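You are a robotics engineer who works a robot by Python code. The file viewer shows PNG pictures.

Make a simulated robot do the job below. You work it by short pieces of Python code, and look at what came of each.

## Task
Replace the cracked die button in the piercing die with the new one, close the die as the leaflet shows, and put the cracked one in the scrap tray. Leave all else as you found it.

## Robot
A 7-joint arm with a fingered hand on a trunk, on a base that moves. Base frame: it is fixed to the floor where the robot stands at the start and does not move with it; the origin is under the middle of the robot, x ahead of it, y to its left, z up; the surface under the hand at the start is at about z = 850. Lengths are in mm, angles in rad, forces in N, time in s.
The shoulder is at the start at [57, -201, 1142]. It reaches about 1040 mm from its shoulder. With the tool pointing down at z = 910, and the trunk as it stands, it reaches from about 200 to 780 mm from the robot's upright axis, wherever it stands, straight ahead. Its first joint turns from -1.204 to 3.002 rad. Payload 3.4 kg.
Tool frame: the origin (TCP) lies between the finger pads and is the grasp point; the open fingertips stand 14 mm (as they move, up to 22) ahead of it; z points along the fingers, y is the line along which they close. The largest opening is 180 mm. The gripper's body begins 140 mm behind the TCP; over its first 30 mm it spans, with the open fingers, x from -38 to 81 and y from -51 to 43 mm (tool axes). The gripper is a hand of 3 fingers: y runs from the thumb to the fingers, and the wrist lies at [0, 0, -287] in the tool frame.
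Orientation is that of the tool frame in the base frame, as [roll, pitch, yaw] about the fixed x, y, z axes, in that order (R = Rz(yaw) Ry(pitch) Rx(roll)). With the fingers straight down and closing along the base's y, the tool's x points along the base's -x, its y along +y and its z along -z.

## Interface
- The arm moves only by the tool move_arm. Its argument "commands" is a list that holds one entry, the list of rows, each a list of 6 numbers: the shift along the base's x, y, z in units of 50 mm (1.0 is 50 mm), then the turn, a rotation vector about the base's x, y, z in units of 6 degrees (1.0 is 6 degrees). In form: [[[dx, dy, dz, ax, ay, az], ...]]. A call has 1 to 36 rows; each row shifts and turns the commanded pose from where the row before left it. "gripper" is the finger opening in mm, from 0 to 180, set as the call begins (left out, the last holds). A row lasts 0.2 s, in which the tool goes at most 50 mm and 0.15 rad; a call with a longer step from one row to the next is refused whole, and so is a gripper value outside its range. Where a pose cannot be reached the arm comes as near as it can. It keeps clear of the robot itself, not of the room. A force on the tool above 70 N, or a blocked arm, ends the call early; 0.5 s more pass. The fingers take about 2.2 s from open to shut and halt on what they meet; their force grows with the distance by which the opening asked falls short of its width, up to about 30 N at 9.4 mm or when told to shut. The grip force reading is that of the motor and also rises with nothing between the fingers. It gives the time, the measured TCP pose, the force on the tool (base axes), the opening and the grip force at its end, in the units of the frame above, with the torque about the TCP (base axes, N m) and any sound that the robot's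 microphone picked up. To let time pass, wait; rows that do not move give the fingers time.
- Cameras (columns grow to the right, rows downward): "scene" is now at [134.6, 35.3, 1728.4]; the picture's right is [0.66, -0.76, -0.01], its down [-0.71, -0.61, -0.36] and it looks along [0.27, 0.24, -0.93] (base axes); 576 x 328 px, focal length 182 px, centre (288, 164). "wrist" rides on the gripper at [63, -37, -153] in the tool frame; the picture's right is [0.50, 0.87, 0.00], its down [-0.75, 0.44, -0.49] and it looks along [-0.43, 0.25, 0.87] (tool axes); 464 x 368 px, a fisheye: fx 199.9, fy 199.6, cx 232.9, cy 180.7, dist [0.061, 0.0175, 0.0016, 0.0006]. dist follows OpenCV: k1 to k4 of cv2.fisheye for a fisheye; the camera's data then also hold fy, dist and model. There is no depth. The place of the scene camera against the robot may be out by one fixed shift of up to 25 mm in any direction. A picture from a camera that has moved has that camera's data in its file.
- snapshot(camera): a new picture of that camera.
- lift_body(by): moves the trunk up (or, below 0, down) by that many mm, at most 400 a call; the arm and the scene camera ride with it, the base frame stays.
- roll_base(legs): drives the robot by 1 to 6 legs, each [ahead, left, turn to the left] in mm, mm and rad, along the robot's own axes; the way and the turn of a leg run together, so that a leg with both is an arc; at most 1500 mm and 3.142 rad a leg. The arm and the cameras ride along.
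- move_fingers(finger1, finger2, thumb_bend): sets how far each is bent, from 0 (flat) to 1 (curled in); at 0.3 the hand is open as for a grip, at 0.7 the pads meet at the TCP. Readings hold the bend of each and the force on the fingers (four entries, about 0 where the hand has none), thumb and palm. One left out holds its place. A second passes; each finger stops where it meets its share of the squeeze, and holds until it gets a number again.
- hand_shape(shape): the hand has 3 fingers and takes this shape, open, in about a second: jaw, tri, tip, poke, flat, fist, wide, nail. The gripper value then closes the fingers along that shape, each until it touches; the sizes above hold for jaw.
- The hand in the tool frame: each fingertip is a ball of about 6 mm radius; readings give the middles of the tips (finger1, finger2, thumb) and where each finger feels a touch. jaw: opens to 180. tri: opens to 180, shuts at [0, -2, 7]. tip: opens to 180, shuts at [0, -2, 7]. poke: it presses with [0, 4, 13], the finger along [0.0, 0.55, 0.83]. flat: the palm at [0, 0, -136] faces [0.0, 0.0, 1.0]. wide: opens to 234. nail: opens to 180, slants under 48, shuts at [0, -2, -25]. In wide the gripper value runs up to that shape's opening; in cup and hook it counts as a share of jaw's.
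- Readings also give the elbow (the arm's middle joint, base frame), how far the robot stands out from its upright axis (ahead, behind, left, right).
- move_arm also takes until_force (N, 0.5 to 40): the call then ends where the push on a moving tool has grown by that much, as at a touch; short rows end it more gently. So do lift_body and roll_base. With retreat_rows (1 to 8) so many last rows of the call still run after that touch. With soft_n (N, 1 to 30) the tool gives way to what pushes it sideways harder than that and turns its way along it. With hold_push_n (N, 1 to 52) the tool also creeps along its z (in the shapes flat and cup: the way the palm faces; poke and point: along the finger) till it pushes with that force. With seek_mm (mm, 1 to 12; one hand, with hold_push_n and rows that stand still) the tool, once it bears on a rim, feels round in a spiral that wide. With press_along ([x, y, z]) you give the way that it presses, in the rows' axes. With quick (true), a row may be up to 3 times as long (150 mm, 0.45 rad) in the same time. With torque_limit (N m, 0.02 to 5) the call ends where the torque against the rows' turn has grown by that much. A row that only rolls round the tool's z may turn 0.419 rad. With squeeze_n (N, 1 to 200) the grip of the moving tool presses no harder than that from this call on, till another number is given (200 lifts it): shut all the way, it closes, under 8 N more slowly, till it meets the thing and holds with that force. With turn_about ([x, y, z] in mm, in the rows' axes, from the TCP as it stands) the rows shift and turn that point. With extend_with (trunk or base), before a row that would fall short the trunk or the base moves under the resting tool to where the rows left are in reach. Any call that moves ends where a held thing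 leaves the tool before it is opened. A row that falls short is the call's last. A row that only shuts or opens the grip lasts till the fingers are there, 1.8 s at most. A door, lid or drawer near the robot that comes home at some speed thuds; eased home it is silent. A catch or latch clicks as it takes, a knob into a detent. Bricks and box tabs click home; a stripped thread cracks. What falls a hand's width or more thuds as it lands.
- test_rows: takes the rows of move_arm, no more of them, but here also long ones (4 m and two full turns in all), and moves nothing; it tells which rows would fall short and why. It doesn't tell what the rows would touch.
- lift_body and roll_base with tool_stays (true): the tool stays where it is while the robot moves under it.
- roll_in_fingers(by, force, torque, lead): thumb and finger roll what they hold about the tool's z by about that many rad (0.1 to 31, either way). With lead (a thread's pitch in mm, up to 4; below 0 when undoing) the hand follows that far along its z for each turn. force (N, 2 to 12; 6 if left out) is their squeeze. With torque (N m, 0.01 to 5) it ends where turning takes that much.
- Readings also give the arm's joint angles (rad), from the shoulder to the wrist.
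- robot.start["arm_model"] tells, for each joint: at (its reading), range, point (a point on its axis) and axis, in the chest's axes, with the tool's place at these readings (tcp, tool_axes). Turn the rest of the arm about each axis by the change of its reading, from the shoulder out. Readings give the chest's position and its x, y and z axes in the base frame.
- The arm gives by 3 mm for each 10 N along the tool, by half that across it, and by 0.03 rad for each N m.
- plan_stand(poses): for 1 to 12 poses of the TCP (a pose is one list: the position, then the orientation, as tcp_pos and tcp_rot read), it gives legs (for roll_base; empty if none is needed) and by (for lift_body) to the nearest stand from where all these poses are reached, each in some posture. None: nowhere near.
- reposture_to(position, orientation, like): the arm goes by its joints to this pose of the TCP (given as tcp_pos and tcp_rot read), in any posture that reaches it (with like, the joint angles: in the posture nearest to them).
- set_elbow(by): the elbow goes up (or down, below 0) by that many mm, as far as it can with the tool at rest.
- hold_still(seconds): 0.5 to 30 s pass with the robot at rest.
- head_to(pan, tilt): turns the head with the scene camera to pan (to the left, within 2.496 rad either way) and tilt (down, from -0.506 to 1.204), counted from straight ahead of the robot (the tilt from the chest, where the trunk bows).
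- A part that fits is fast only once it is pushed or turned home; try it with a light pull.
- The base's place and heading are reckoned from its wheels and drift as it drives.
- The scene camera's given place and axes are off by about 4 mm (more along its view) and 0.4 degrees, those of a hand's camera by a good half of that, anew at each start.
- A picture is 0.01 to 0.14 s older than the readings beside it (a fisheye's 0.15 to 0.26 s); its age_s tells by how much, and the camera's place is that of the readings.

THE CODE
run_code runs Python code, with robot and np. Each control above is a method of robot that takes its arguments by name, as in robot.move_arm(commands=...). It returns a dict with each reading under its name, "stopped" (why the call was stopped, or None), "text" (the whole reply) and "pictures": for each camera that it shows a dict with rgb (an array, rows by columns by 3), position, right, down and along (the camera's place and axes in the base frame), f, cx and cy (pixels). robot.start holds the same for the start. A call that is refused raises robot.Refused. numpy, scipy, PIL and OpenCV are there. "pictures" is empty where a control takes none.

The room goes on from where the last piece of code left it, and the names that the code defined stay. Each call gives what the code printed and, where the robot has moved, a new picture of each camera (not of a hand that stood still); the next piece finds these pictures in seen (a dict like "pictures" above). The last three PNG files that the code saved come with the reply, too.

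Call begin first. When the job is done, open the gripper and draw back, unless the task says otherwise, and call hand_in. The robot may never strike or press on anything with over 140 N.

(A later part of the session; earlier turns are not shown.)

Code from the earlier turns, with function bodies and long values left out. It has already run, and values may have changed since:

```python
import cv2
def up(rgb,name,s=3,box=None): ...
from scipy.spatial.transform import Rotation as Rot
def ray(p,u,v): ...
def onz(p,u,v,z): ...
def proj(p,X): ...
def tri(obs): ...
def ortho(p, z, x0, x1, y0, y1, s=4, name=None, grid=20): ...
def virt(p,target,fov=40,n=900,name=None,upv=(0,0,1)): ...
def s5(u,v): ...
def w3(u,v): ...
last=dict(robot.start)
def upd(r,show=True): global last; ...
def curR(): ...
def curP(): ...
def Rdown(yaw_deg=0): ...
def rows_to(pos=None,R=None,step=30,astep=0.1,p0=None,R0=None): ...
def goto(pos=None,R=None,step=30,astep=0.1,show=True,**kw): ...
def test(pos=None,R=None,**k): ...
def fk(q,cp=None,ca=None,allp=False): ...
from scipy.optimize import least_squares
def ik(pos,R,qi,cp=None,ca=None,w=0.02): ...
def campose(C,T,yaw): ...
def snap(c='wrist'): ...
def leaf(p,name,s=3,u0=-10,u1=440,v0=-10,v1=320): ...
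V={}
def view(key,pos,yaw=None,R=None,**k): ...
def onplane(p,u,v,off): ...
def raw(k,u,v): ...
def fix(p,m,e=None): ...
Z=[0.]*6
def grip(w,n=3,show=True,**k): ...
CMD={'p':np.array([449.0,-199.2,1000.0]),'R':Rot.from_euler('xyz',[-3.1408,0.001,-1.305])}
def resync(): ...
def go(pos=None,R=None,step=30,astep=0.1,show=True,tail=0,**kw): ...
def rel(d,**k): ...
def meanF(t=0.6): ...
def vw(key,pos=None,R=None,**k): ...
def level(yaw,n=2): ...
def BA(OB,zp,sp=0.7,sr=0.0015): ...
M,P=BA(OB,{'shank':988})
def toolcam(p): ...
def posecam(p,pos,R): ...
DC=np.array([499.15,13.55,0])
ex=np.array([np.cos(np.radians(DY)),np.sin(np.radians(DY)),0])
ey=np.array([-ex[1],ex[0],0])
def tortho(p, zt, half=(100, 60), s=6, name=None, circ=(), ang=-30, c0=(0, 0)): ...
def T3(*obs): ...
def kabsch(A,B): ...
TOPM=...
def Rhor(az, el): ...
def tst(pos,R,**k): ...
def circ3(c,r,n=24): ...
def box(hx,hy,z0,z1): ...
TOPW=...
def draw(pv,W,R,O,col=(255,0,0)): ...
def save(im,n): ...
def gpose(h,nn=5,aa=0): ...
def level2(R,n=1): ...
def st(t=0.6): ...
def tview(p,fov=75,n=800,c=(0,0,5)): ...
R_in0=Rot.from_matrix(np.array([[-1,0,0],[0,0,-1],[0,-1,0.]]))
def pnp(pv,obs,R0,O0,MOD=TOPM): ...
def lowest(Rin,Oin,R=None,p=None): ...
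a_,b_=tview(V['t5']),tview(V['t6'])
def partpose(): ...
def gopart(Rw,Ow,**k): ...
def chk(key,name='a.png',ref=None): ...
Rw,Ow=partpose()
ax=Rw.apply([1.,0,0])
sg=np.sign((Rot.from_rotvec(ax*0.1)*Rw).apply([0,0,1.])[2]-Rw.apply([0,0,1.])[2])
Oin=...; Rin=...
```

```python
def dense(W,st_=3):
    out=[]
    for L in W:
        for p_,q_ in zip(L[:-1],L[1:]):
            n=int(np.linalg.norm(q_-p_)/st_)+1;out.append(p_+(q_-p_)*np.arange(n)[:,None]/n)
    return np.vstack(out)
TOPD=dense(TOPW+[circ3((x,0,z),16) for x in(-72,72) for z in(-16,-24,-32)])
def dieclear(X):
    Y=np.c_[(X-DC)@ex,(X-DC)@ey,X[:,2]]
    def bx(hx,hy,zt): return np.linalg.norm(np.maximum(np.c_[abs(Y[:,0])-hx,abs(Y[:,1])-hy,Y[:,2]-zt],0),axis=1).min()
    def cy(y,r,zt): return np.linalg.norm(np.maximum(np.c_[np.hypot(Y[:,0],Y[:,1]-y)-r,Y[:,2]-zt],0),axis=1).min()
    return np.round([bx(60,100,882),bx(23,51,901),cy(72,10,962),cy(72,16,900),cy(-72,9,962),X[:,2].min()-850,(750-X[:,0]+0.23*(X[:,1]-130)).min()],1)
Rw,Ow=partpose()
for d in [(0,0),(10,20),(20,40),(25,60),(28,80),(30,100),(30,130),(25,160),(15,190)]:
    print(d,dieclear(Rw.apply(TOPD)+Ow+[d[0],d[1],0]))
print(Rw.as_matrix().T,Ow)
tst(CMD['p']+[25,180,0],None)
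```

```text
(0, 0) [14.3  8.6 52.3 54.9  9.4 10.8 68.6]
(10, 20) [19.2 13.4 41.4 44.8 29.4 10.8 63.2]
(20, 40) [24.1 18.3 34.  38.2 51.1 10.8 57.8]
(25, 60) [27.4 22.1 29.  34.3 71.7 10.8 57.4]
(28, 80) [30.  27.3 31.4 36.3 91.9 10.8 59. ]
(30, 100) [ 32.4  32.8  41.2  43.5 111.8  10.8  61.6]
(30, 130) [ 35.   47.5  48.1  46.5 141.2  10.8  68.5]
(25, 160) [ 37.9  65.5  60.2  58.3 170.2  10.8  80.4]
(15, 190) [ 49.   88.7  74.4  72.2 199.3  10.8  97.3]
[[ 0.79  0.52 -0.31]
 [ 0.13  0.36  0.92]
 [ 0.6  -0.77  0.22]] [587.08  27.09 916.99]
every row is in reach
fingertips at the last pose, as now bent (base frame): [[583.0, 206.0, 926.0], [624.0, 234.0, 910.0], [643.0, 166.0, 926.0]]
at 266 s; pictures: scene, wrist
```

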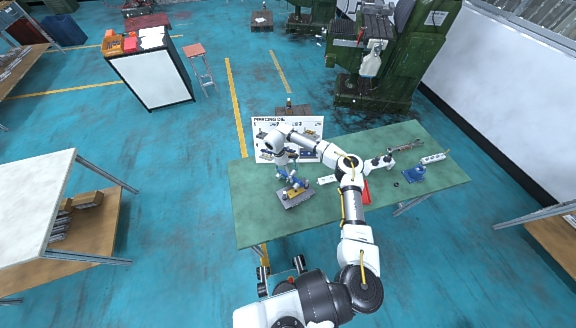

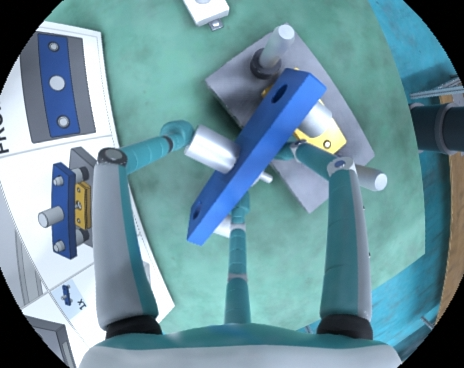

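```python
def Rpart(az,roll):
    # long axis level; shank points along azimuth az, raised by roll degrees
    a=np.radians(az);e=np.radians(roll);n=np.array([np.cos(a)*np.cos(e),np.sin(a)*np.cos(e),np.sin(e)]);x=np.array([-np.sin(a),np.cos(a),0]);return Rot.from_matrix(np.c_[x,np.cross(n,x),n])
def zfor(Rw,c): return 850+c-Rw.apply(TOPD)[:,2].min()
r=rel([22,45,0],step=3);r=rel([3,135,0],step=4);st()
R1=Rpart(-50,18);Rw,Ow=partpose()
O1=np.array([600,225,zfor(R1,10)]);print(dieclear(R1.apply(TOPD)+O1),O1)
if not r['stopped']:
    gopart(R1,O1,step=2,astep=0.02);st()
chk('t9')
```

```text
t 270.6 pos [614.9, 69.4, 931.6] rot [-3.047, -0.284, -2.517] F [0.4, 0.0, -8.5] T [0.01, -0.05, 0.02] w 58.2 gf 13.8 stop None
t 277.9 pos [617.6, 205.7, 930.7] rot [-3.045, -0.283, -2.517] F [0.6, 0.5, -8.1] T [-0.02, -0.04, 0.03] w 58.2 gf 13.3 stop None
F [ 0.05 -0.04 -8.33] T [-0.02, -0.05, -0.01] ff [7.7, 6.3, 0.0, 0.1, 12.6, 0.0] tips [[24.7, 21.4, 11.0], [-26.4, 19.4, 11.9], [0.1, -47.3, 9.6]] touch [[25.2, 18.0, 10.9], [-27.0, 15.7, 11.8], [0.2, -43.6, 10.7]] bend [0.58, 0.57, 0.56] None
[ 27.6  88.9  80.3  74.3 200.3  10.  100.7] [600.   225.   888.15]
t 282.6 pos [601.1, 224.1, 902.2] rot [-2.949, 0.026, -2.403] F [0.3, -0.3, -9.1] T [-0.08, 0.01, 0.06] w 58.2 gf 13.5 stop None
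F [-0.6  -0.2  -8.29] T [-0.03, -0.04, 0.0] ff [7.3, 7.0, 0.0, 0.0, 11.8, 0.0] tips [[26.5, 21.5, 10.6], [-26.8, 21.4, 11.8], [0.4, -45.9, 10.1]] touch [[26.4, 17.4, 11.0], [-26.8, 17.5, 12.1], [0.7, -44.0, 11.0]] bend [0.58, 0.57, 0.56] None
at 284 s; pictures: scene, wrist, a.png
```

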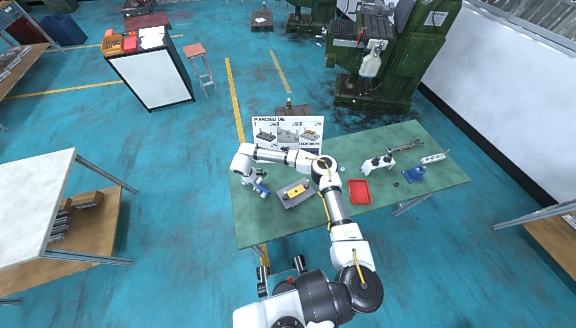

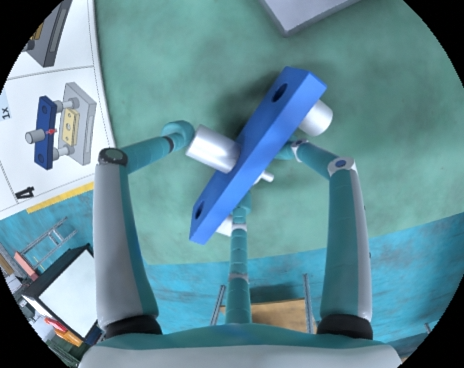

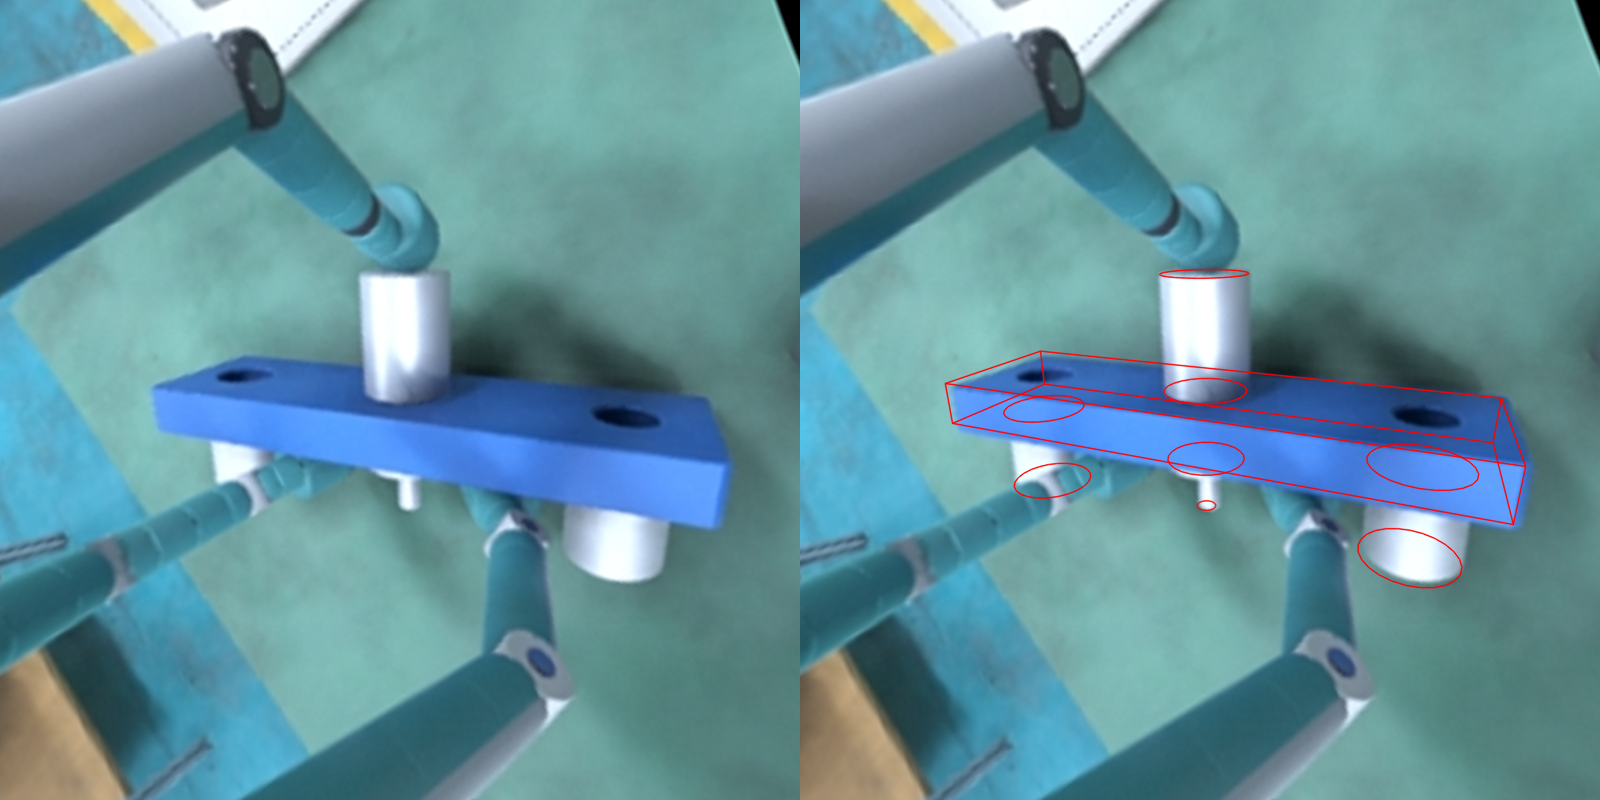

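```python
Oin=Oin+[1.2,0.6,0]
for az,xy in ((-20,(570,250)),(20,(510,262)),(58,(430,265))):
    R1=Rpart(az,18);O1=np.array([*xy,zfor(R1,10)]);print(dieclear(R1.apply(TOPD)+O1))
    r=gopart(R1,O1,step=4,astep=0.035);st();print(last['joint angles'])
    if r['stopped']:break
chk('t10')
```

```text
[ 36.1  97.5  84.2  78.6 206.   10.  156.2]
t 287.8 pos [574.8, 249.1, 902.1] rot [-2.947, 0.028, -1.885] F [0.7, 0.7, -8.9] T [-0.03, -0.03, 0.02] w 58.2 gf 12.9 stop None
F [ 0.17 -0.03 -8.31] T [-0.02, -0.03, 0.01] ff [7.2, 7.2, 0.0, 0.0, 11.8, 0.1] tips [[26.5, 21.5, 10.6], [-26.8, 21.4, 11.8], [0.4, -45.9, 10.1]] touch [[25.7, 18.3, 11.4], [-27.0, 17.4, 11.1], [-0.3, -43.1, 11.4]] bend [0.58, 0.57, 0.56] None
[1.51, 0.269, -1.658, 1.424, -1.831, 1.408, 1.508]
[ 45.6  97.3  75.8  69.8 213.4  10.  204.2]
t 292.7 pos [514.0, 262.0, 904.2] rot [-2.945, 0.034, -1.188] F [-0.7, 0.0, -8.6] T [-0.02, -0.02, 0.01] w 58.2 gf 12.8 stop None
F [-0.14  0.03 -8.18] T [0.01, -0.06, 0.01] ff [7.2, 7.1, 0.0, 0.1, 11.8, 0.0] tips [[26.5, 21.5, 10.6], [-26.8, 21.4, 11.8], [0.4, -45.9, 10.1]] touch [[26.3, 17.8, 11.3], [-26.7, 17.3, 11.2], [0.2, -43.4, 10.8]] bend [0.58, 0.57, 0.56] None
[1.504, 0.367, -1.67, 1.649, -1.806, 1.304, 0.941]
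[ 69.3 118.4  91.3  85.3 234.   10.  254.5]
t 298.0 pos [432.8, 267.2, 902.0] rot [-2.943, 0.034, -0.523] F [-0.3, 1.3, -9.3] T [0.04, -0.05, 0.01] w 58.2 gf 13.4 stop None
F [-0.01 -0.1  -8.44] T [0.02, 0.01, -0.01] ff [7.2, 7.3, 0.0, 0.0, 11.9, 0.0] tips [[26.5, 21.5, 10.6], [-26.8, 21.4, 11.8], [0.4, -45.9, 10.1]] touch [[25.5, 18.2, 11.5], [-27.1, 17.0, 11.2], [0.2, -42.8, 10.8]] bend [0.57, 0.57, 0.56] None
[1.497, 0.433, -1.696, 1.834, -1.742, 1.241, 0.38]
at 299 s; pictures: scene, wrist, a.png
```

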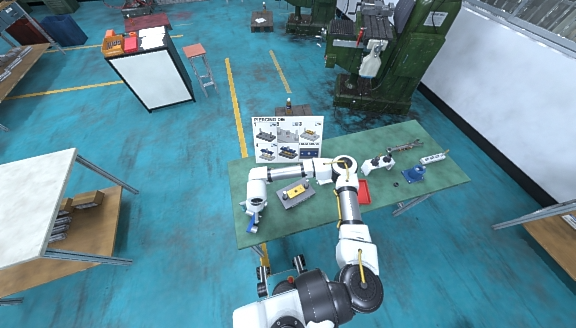

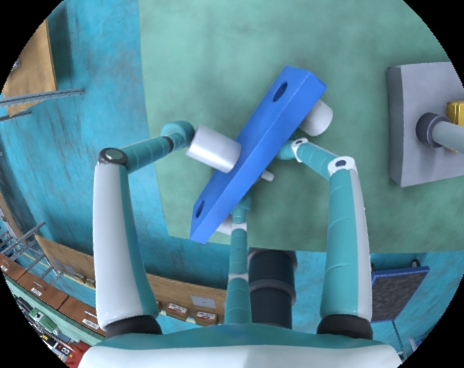

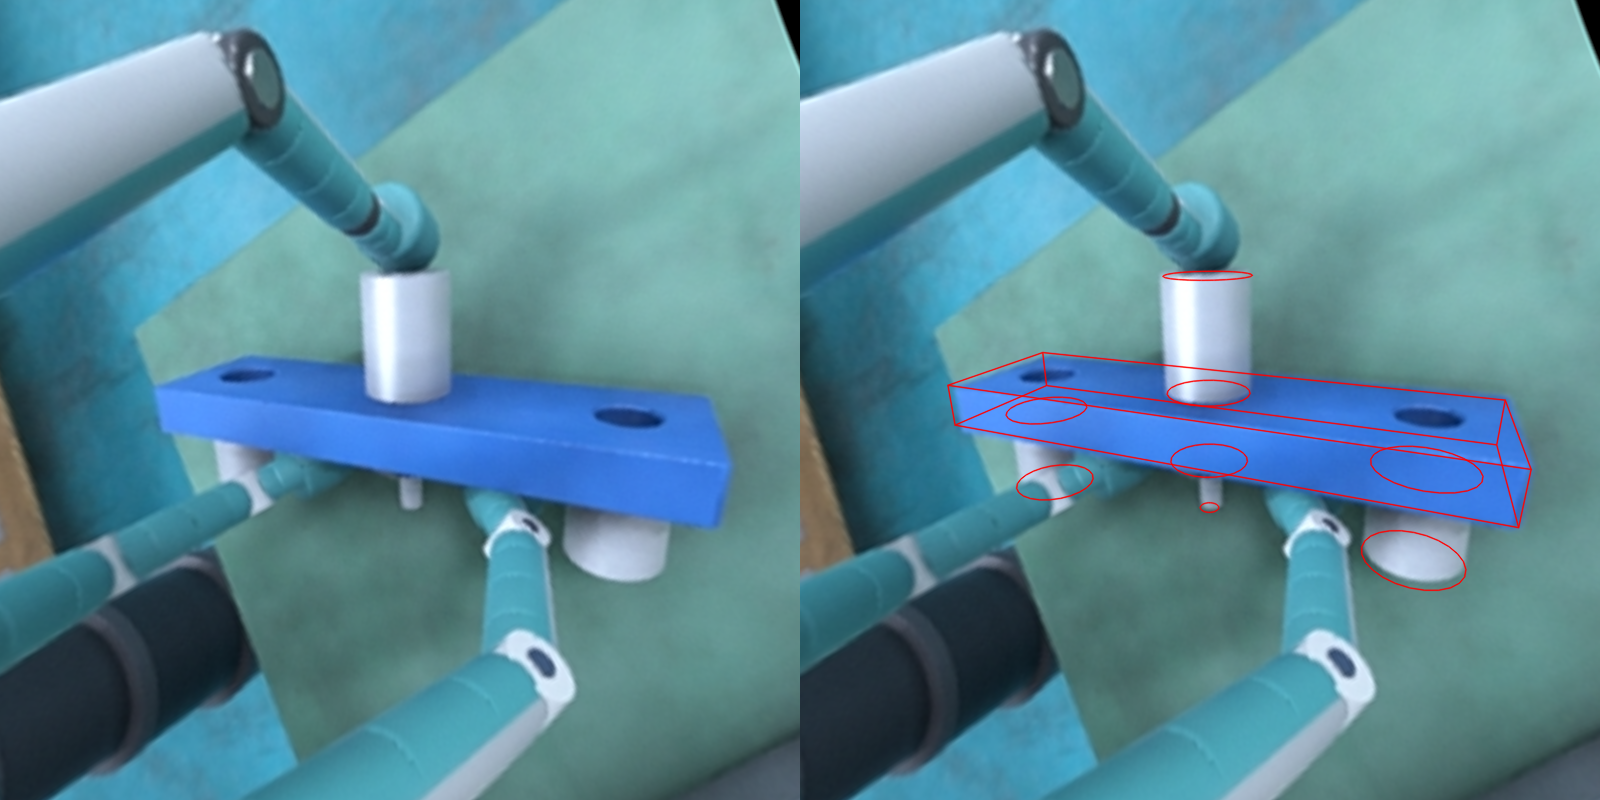

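```python
for roll in (35,50,65):
    R1=Rpart(58,roll);O1=np.array([430,265,zfor(R1,12)])
    r=gopart(R1,O1,step=3,astep=0.025);st();print(last['joint angles'])
    if r['stopped'] or last['force'][2]>-5:break
chk('t11')
R1=Rpart(58,89);O1=np.array([430,265,zfor(R1,12)]);R=R1*Rin.inv();tst(O1-R.apply(Oin),R)
```

```text
t 302.7 pos [429.8, 264.6, 914.4] rot [-2.651, 0.021, -0.509] F [-0.3, 0.0, -9.3] T [0.02, 0.01, 0.02] w 58.2 gf 13.7 stop None
F [ 0.18  0.34 -8.39] T [-0.02, -0.03, 0.01] ff [7.9, 7.9, 0.0, 0.1, 11.1, 0.0] tips [[26.5, 21.5, 10.6], [-26.0, 22.2, 11.4], [0.5, -45.8, 10.9]] touch [[26.4, 18.7, 10.4], [-25.6, 18.1, 10.7], [0.1, -40.8, 11.1]] bend [0.57, 0.57, 0.57] None
[1.431, 0.635, -1.669, 2.053, -1.963, 1.004, 0.442]
t 306.0 pos [429.3, 262.2, 917.5] rot [-2.389, 0.006, -0.506] F [0.5, 0.4, -8.2] T [-0.03, 0.02, 0.01] w 58.2 gf 13.5 stop None
F [ 0.13 -0.18 -8.66] T [-0.04, 0.03, 0.03] ff [8.4, 8.3, 0.0, 0.0, 10.5, 0.0] tips [[26.6, 23.9, 10.2], [-25.9, 23.5, 12.6], [-0.2, -45.8, 11.4]] touch [[27.0, 19.1, 11.8], [-25.6, 19.5, 10.1], [-1.1, -41.0, 11.2]] bend [0.57, 0.57, 0.57] None
[1.321, 0.803, -1.646, 2.19, -2.222, 0.773, 0.506]
t 309.2 pos [426.2, 256.6, 919.4] rot [-2.127, -0.008, -0.509] F [0.5, 0.1, -8.3] T [-0.06, 0.04, -0.04] w 58.2 gf 14.1 stop None
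F [-0.18 -0.29 -8.19] T [-0.08, 0.04, 0.0] ff [8.8, 8.7, 0.0, 0.1, 10.0, 0.0] tips [[27.3, 24.3, 11.1], [-26.6, 23.9, 12.3], [0.5, -44.3, 10.2]] touch [[26.8, 19.4, 10.7], [-26.1, 20.3, 10.8], [0.2, -39.9, 10.7]] bend [0.57, 0.57, 0.57] None
[1.114, 0.946, -1.574, 2.25, -2.536, 0.504, 0.583]
every row is in reach
fingertips at the last pose, as now bent (base frame): [[452.0, 247.0, 888.0], [406.0, 274.0, 886.0], [431.0, 270.0, 954.0]]
at 311 s; pictures: scene, wrist, a.png
```

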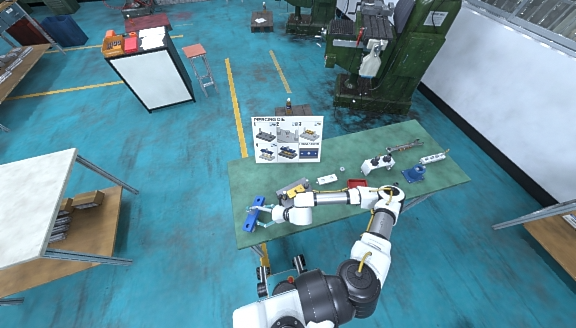

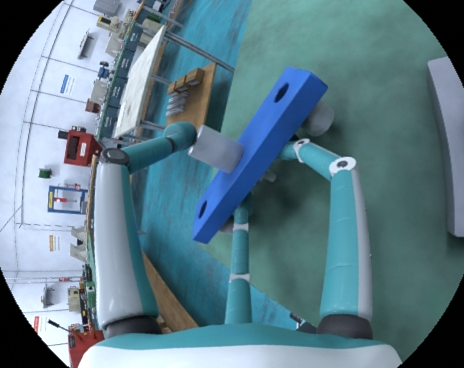

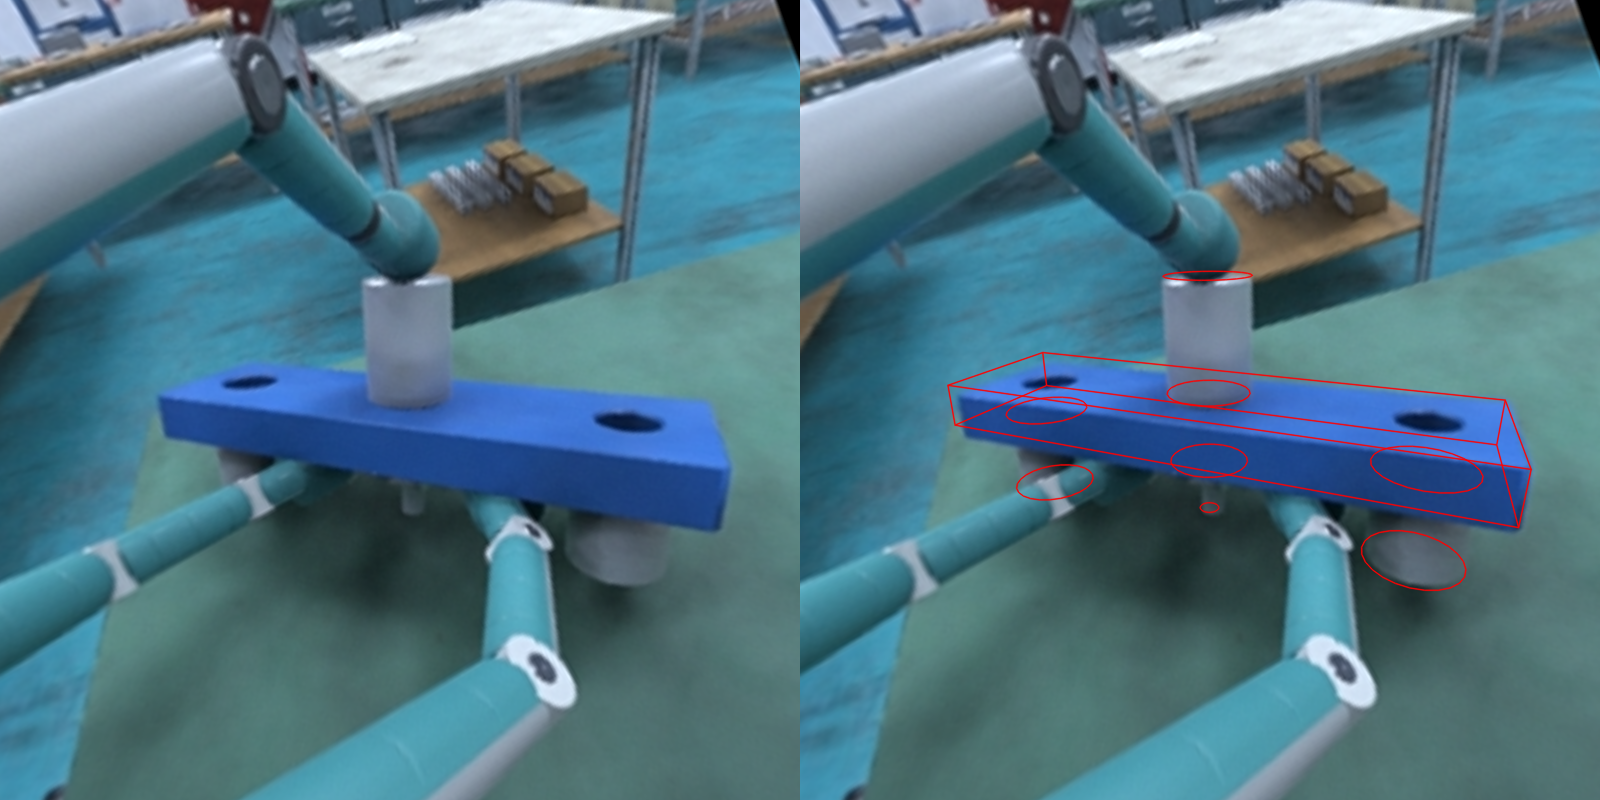

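```python
Rin,Oin=pnp(tview(V['t11']),dict(fs=(158,397),fb=(166,436),ns=(731,468),nb=(721,530),fl=(252,361),nl=(709,402),hF=(250,383),hN=(630,421),punch=(412,510),shank=(407,280)),R_in0,[0,5,5])
for roll in (77,88.5):
    R1=Rpart(58,roll);O1=np.array([430,265,zfor(R1,10)])
    r=gopart(R1,O1,step=3,astep=0.02);st();print(last['joint angles'],np.degrees((curR()*CMD['R'].inv()).as_rotvec()))
    if r['stopped'] or last['force'][2]>-5:break
for i in range(9):
    r=rel([0,0,-2],step=1,show=False);F=meanF();print(CMD['p'][2],F,last['torque'],last['finger forces'],r['stopped'])
    if F[2]>-2.5 or r['stopped']:break
chk('t12')
```

```text
O [ 0.63  8.83 14.69] rot [6.52 3.91 0.13] rms 1.7526302780355594
t 313.8 pos [425.6, 254.6, 918.8] rot [-1.912, 0.025, -0.491] F [0.2, -0.2, -8.5] T [-0.07, 0.03, -0.02] w 57.7 gf 15.1 stop None
F [ 0.1  -0.22 -8.35] T [-0.06, 0.05, 0.0] ff [9.7, 9.7, 0.0, 0.1, 11.2, 0.0] tips [[26.8, 25.3, 11.5], [-26.4, 24.8, 12.4], [1.0, -41.8, 11.1]] touch [[27.3, 22.1, 10.5], [-25.5, 21.2, 12.1], [-0.6, -39.2, 11.1]] bend [0.56, 0.56, 0.58] None
[0.754, 1.002, -1.333, 2.149, -2.478, 0.192, 0.314] [0.17 0.44 0.08]
t 317.2 pos [424.1, 253.7, 914.7] rot [-1.711, 0.011, -0.484] F [0.6, 0.0, -9.1] T [-0.1, 0.03, 0.0] w 57.7 gf 14.9 stop None
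F [-0.03  0.29 -8.32] T [-0.09, 0.06, 0.05] ff [9.7, 9.6, 0.0, 0.1, 11.1, 0.1] tips [[26.8, 25.4, 11.3], [-25.7, 26.0, 11.4], [1.0, -41.8, 11.1]] touch [[27.8, 22.4, 10.4], [-25.8, 22.6, 10.2], [0.6, -38.3, 10.7]] bend [0.56, 0.56, 0.58] None
[0.592, 0.986, -1.283, 2.032, -2.501, -0.12, 0.201] [0.19 0.39 0.37]
910.1969265883722 [ 0.05 -0.12 -8.09] [-0.15, 0.03, 0.0] [9.7, 9.7, 0.0, 0.0, 11.1, 0.0] None
908.1969265883722 [ 0.02 -0.2  -8.56] [-0.09, 0.05, -0.03] [9.8, 9.8, 0.0, 0.1, 11.1, 0.0] None
906.1969265883722 [ 0.01 -0.02 -8.31] [-0.16, 0.03, 0.02] [9.8, 9.6, 0.1, 0.1, 11.1, 0.0] None
904.1969265883722 [-0.17  0.18 -8.59] [-0.13, 0.07, 0.0] [9.7, 9.7, 0.0, 0.0, 11.3, 0.0] None
902.1969265883722 [-0.59 -0.2  -5.93] [-0.11, -0.03, -0.01] [8.8, 9.3, 0.0, 0.0, 12.0, 0.0] None
900.1969265883722 [-1.14  0.52 -1.89] [-0.01, -0.09, 0.02] [7.5, 7.7, 0.1, 0.1, 13.7, 0.0] None
at 327 s; pictures: scene, wrist, a.png
```

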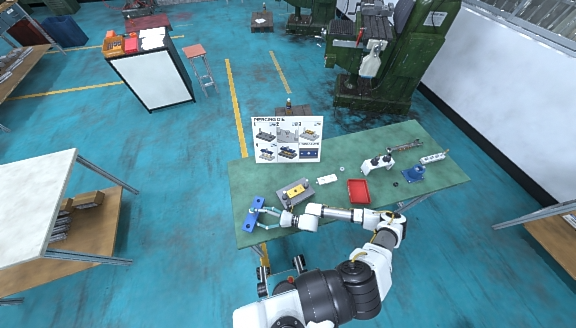

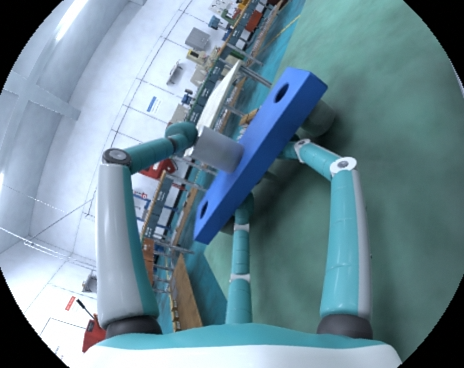

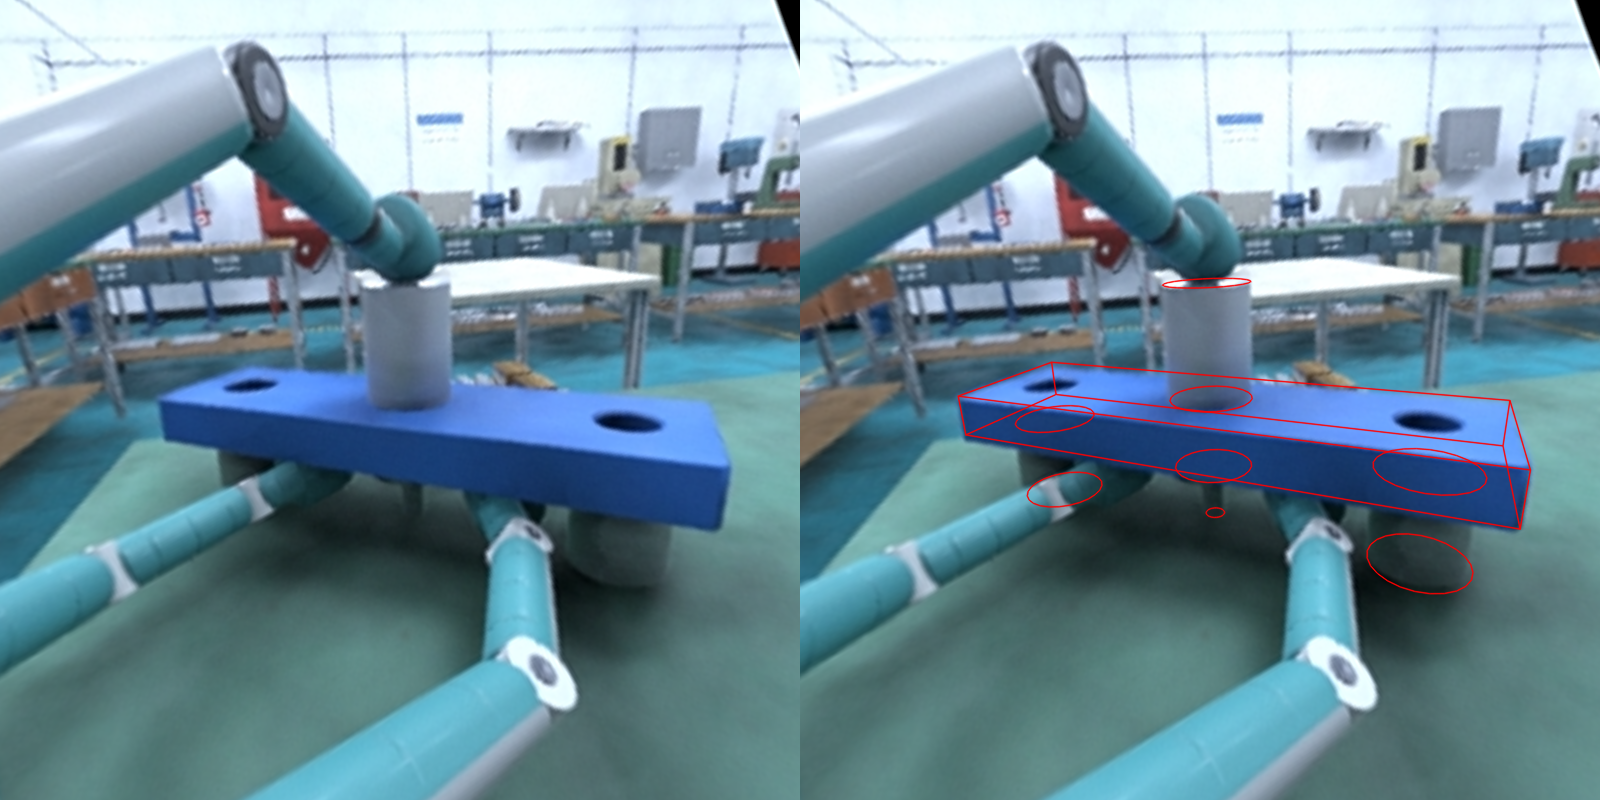

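```python
r=rel([0,0,-2.5],step=1,show=False);st()
upd(robot.move_fingers(finger1=0.56,finger2=0.56),False);st()
print(last['tcp_pos'])
```

```text
F [ 1.11 -0.38  1.04] T [0.15, -0.09, -0.02] ff [6.8, 7.2, 0.0, 0.0, 15.0, 0.0] tips [[26.9, 23.5, 10.3], [-26.3, 23.4, 12.2], [0.5, -44.1, 11.1]] touch [[27.2, 18.5, 11.5], [-25.6, 18.9, 11.1], [0.2, -41.2, 10.7]] bend [0.57, 0.57, 0.57] None
F [-0.31 -0.42 -0.36] T [0.02, 0.04, 0.04] ff [2.2, 0.5, 0.0, 0.0, 1.8, 0.1] tips [[28.0, 24.0, 11.0], [-30.0, 25.2, 10.8], [0.4, -45.8, 11.1]] touch [[27.6, 18.7, 10.4], [-30.0, 20.0, 11.0], [-0.5, -40.9, 12.3]] bend [0.56, 0.55, 0.57] None
[424.4, 253.5, 900.9]
at 330 s; pictures: scene, wrist
```

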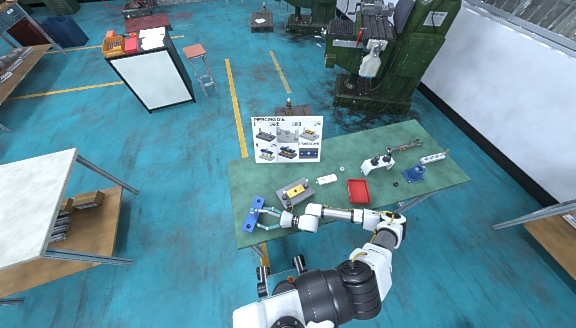

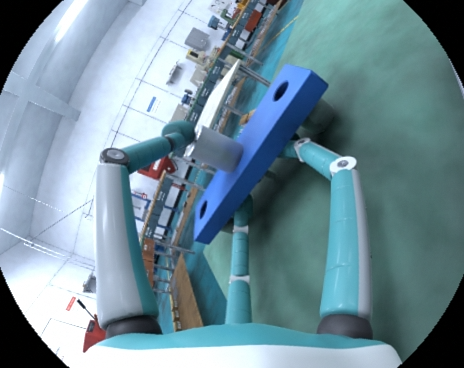

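```python
upd(robot.move_fingers(thumb_bend=0.43),False);st()
r=rel([0,0,-4],step=1);st()
if r['stopped']:
    r=rel([0,0,-2.5],step=1);st()
back=-np.array([np.cos(np.radians(60)),np.sin(np.radians(60)),0])
if max(last['finger forces'])<0.6:
    r=rel(back*25,step=1.5,until_force=2);st()
    if not r['stopped']: r=rel(back*30,step=3,until_force=2);st()
chk('t13')
```

```text
F [-0.06 -0.3  -4.37] T [-0.02, 0.02, 0.02] ff [2.9, 1.4, 0.0, 0.0, 0.0, 0.0] tips [[26.9, 23.7, 11.1], [-30.1, 23.8, 11.3], [-0.2, -76.0, 9.1]] touch [[27.2, 18.2, 10.4], [-30.4, 18.8, 10.2], None] bend [0.57, 0.55, 0.37] None
t 333.3 pos [425.9, 253.4, 896.6] rot [-1.708, 0.012, -0.483] F [1.3, 0.2, -2.1] T [0.01, -0.03, -0.02] w 80.4 gf 1.0 stop stopped in row 4: the held thing left the tool; the commanded pose is now the measured one
F [ 0.5   0.42 -4.39] T [0.0, -0.03, 0.0] ff [1.0, 1.7, 0.0, 0.0, 0.0, 0.0] tips [[35.8, 16.9, 7.6], [-35.8, 14.6, 6.5], [0.4, -68.4, 8.2]] touch [[35.9, 11.3, 8.8], [-35.8, 9.9, 7.7], None] bend [0.55, 0.56, 0.42] None
t 334.7 pos [425.6, 253.2, 898.9] rot [-1.706, 0.012, -0.483] F [0.2, -0.2, -0.2] T [-0.01, 0.0, 0.0] w 77.6 gf 0.0 stop stopped in row 2: the held thing left the tool; the commanded pose is now the measured one
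F [ 0.21 -0.17  0.21] T [0.0, 0.01, -0.03] ff [0.0, 0.1, 0.0, 0.0, 0.0, 0.0] tips [[32.2, 19.2, 7.0], [-33.2, 19.5, 7.3], [0.4, -67.2, 7.9]] touch None bend [0.56, 0.56, 0.42] None
t 339.2 pos [412.7, 230.3, 901.3] rot [-1.706, 0.012, -0.483] F [-0.5, -0.7, 0.3] T [0.03, 0.01, -0.01] w 76.6 gf 0.0 stop None
F [ 0.    0.05 -0.06] T [-0.01, -0.01, 0.01] ff [0.0, 0.0, 0.1, 0.1, 0.0, 0.1] tips [[32.2, 19.2, 7.0], [-33.2, 19.5, 7.3], [0.4, -67.2, 7.9]] touch None bend [0.56, 0.56, 0.42] None
t 342.2 pos [398.7, 203.1, 900.6] rot [-1.706, 0.012, -0.483] F [-0.3, 0.3, 0.2] T [0.0, 0.01, 0.03] w 76.6 gf 0.1 stop None
F [-0.02 -0.22 -0.21] T [0.01, -0.02, -0.02] ff [0.0, 0.0, 0.1, 0.1, 0.0, 0.0] tips [[32.2, 19.2, 7.0], [-33.2, 19.5, 7.3], [0.4, -67.2, 7.9]] touch None bend [0.56, 0.56, 0.42] None
at 344 s; pictures: scene, wrist, a.png
```

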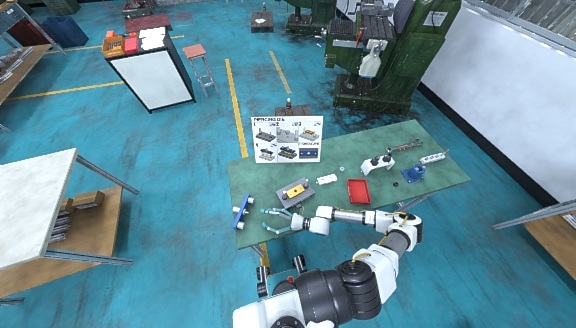

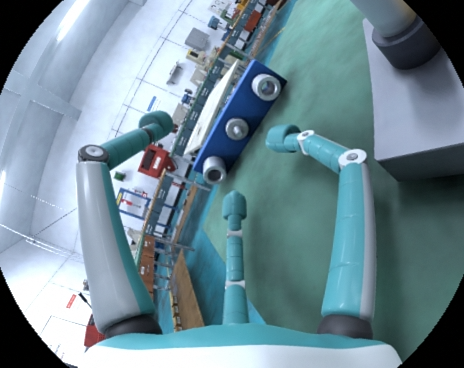

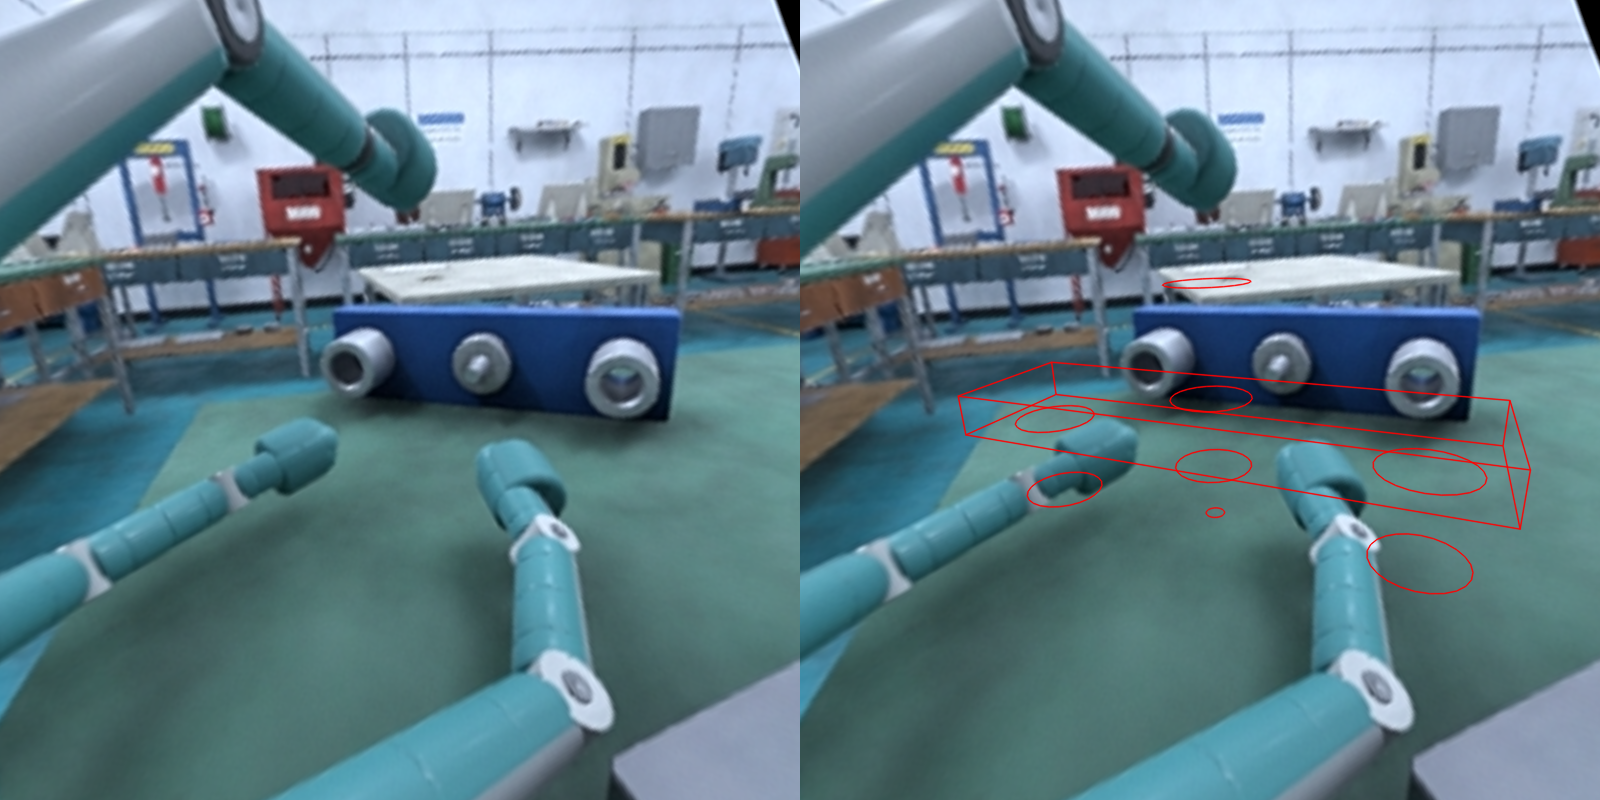

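```python
go([400,200,960],Rhor(58,20),step=10,astep=0.05)
go([420,240,1000],Rhor(58,55),step=10,astep=0.08)
go([440,290,990],Rhor(58,90),step=10,astep=0.08,gripper=180)
print(last['joint angles'])
TC=np.array([455,310,880.])
vw('n1');vw('n2',[440,290,990],Rdown(58))
for k,n in zip(('n1','n2'),'ab'):
    V[k+'v']=virt(V[k],TC,65,1000,n+'.png',upv=(1,0,0))
```

```text
t 345.7 pos [399.3, 198.9, 960.3] rot [-1.919, -0.002, -0.559] F [-0.2, 0.2, 0.2] T [-0.02, 0.0, 0.01] w 76.6 gf 0.0 stop None
t 348.0 pos [419.5, 238.0, 1002.9] rot [-2.531, 0.001, -0.557] F [0.1, -0.1, -0.4] T [-0.03, 0.03, -0.01] w 76.6 gf 0.0 stop None
t 350.3 pos [440.2, 288.6, 992.0] rot [3.139, -0.001, -0.559] F [-1.0, 0.2, 0.0] T [-0.02, 0.01, -0.01] w 180.1 gf 0.1 stop None
[1.438, 0.23, -1.368, 1.648, -1.714, 1.749, 0.375]
t 350.5 pos [440.5, 288.3, 991.9] rot [3.141, 0.0, -0.559] F [-0.7, 0.5, 0.0] T [-0.01, -0.02, 0.01] w 180.1 gf 0.0 stop None
t 354.8 pos [440.3, 288.5, 991.3] rot [3.138, 0.005, -2.13] F [-0.4, 0.0, -0.3] T [-0.01, 0.0, 0.0] w 180.1 gf 0.0 stop None
at 355 s; pictures: scene, wrist, a.png, b.png
```

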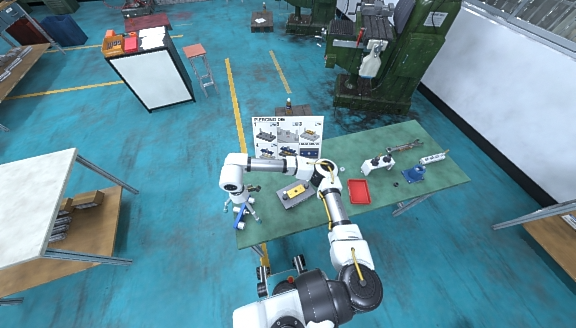

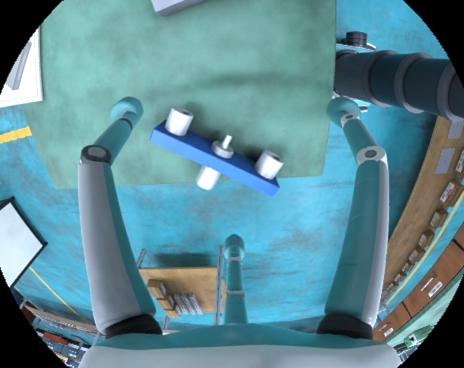

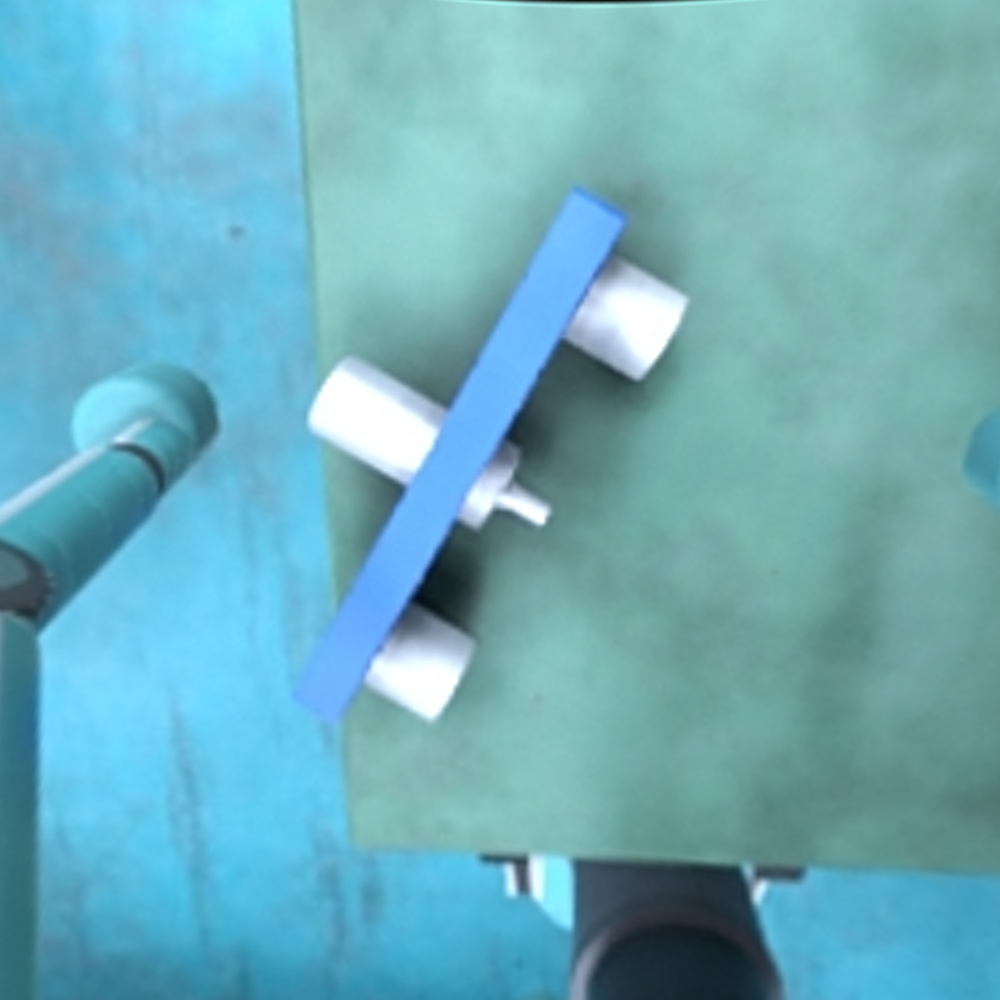

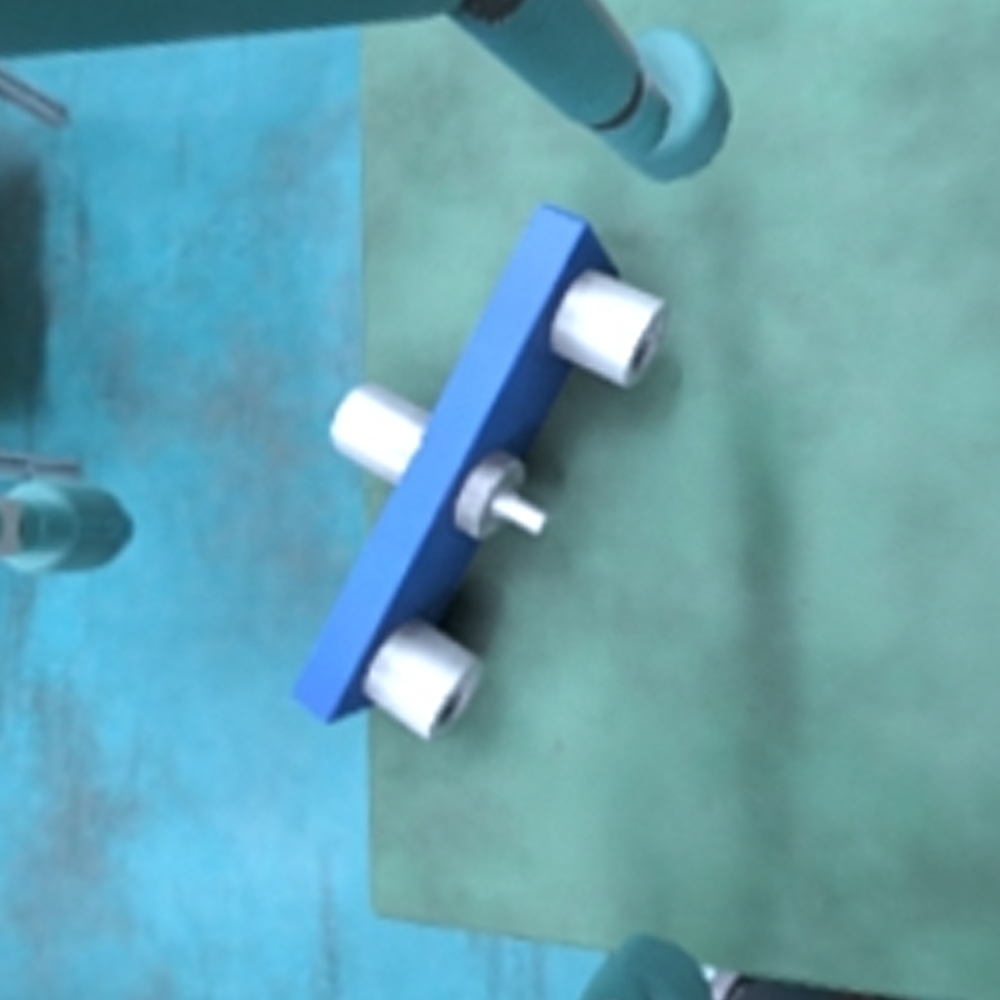

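```python
o1=dict(fs=(293,701),fb=(334,725),ns=(573,191),nb=(625,221),shank=(328,392),punch=(546,519),bushF=(454,684),bushN=(665,339))
o2=dict(fs=(292,692),fb=(330,724),ns=(540,204),nb=(587,222),shank=(350,409),punch=(542,526),bushF=(455,702),bushN=(648,346))
def fitmulti(obs,R0,O0,MOD=TOPM,flat=False):
    data=[]
    for k,o in obs.items():
        data.append((fix(V[k],M),np.array([MOD[n] for n in o],float),np.array([raw(k,*o[n])[1:] for n in o])))
    def f(x):
        R=Rot.from_rotvec(x[3:])*R0
        return np.concatenate([(proj(c,R.apply(A)+x[:3])-U).ravel() for c,A,U in data]+([x[3:5]*1000] if flat else []))
    s=least_squares(f,np.r_[O0,0,0,0]);print('O',s.x[:3],'rot',np.degrees(s.x[3:]),'rms',np.sqrt(np.mean(s.fun**2)))
    return Rot.from_rotvec(s.x[3:])*R0,s.x[:3]
fitmulti({'n1':o1,'n2':o2},Rpart(60,0),[455,325,877])
Rp,Op=fitmulti({'n1':o1,'n2':o2},Rpart(60,0),[455,325,877],flat=True)
print(Rp.as_matrix().T)
# bushing sizes from the face-on picture
pv=tview(V['t13'],30,1200,(0,15,120));pv=virt(fix(V['t13'],M),Op+Rp.apply([0,0,-41]),50,1200);save(pv['rgb'],'a.png')
q=fix(V['t13'],M);U,W_=np.meshgrid(np.arange(110,-110,-1/6),np.arange(40,-40,-1/6))
uv=proj(q,Rp.apply(np.c_[U.ravel(),W_.ravel(),np.full(U.size,-41)])+Op).reshape(*U.shape,2).astype(np.float32)
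save(cv2.remap(np.ascontiguousarray(q['rgb']),uv[...,0],uv[...,1],cv2.INTER_CUBIC),'a.png')
```

```text
O [466.25 328.72 882.87] rot [ 3.99 -2.78  0.29] rms 0.6060388416700471
O [465.78 327.87 881.95] rot [ 0.01 -0.01  0.36] rms 0.9451050668862571
[[-0.87  0.49 -0.  ]
 [-0.   -0.    1.  ]
 [ 0.49  0.87  0.  ]]
at 355 s; pictures: a.png
```

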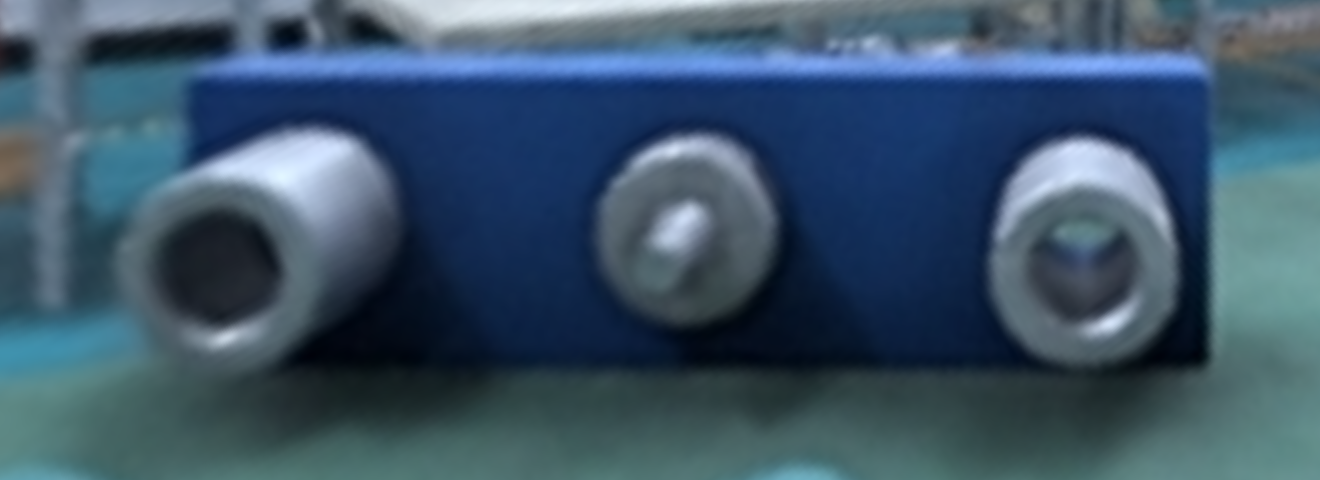

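```python
TOPW=box(95,28,-8,8)+[circ3((0,0,z),15) for z in(8,48)]+[circ3((x,0,z),r_) for x,r_ in((-72,15.7),(72,16.7)) for z in(-8,-40)]+[circ3((0,0,-18),15),circ3((0,0,-38),3.5)]
TOPD=dense(TOPW)
TOPM.update({'fl':(95,-28,8),'nl':(-95,-28,8),'fb':(95,28,-8),'fs':(95,28,8),'ns':(-95,28,8),'nb':(-95,28,-8),'bushF':(72,0,-40),'bushN':(-72,0,-40),'punch':(0,0,-38)})
Rp,Op=fitmulti({'n1':o1,'n2':o2},Rpart(60,0),[455,325,877],flat=True)
Op[2]=878
Rg=Rp*R_in0.inv()
go([450,310,980],Rg)
upd(robot.move_fingers(finger1=0.56,finger2=0.56,thumb_bend=0.44),False);print(last['fingertips'])
level2(Rg)
go(gpose(55,-3),step=8,until_force=3)
p=vw('n3')
pv=virt(fix(p,M),Op,70,1100,upv=(1,0,0));draw(pv,TOPW,Rp,Op);save(pv['rgb'],'a.png');print(gpose(55,-3))
```

```text
O [465.44 327.9  880.15] rot [ 0.01 -0.01  0.36] rms 0.9735968637660385
t 359.4 pos [451.0, 308.4, 982.1] rot [3.14, -0.003, -0.514] F [0.7, 0.9, 0.1] T [0.02, 0.01, 0.01] w 180.1 gf 0.0 stop None
[[37.6, 22.0, 9.8], [-38.4, 21.3, 10.2], [0.1, -64.9, 7.3]]
rot err [-0.17 -0.1   0.19]
t 364.1 pos [464.8, 322.9, 935.1] rot [-3.136, -0.001, -0.513] F [0.2, -0.6, 0.6] T [-0.02, -0.01, 0.0] w 76.1 gf 0.0 stop None
t 364.4 pos [464.7, 322.9, 934.9] rot [-3.134, -0.001, -0.513] F [-1.0, -0.6, 0.3] T [0.0, -0.02, 0.03] w 76.1 gf 0.1 stop None
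[463.94 325.29 933.  ]
at 365 s; pictures: scene, wrist, a.png
```

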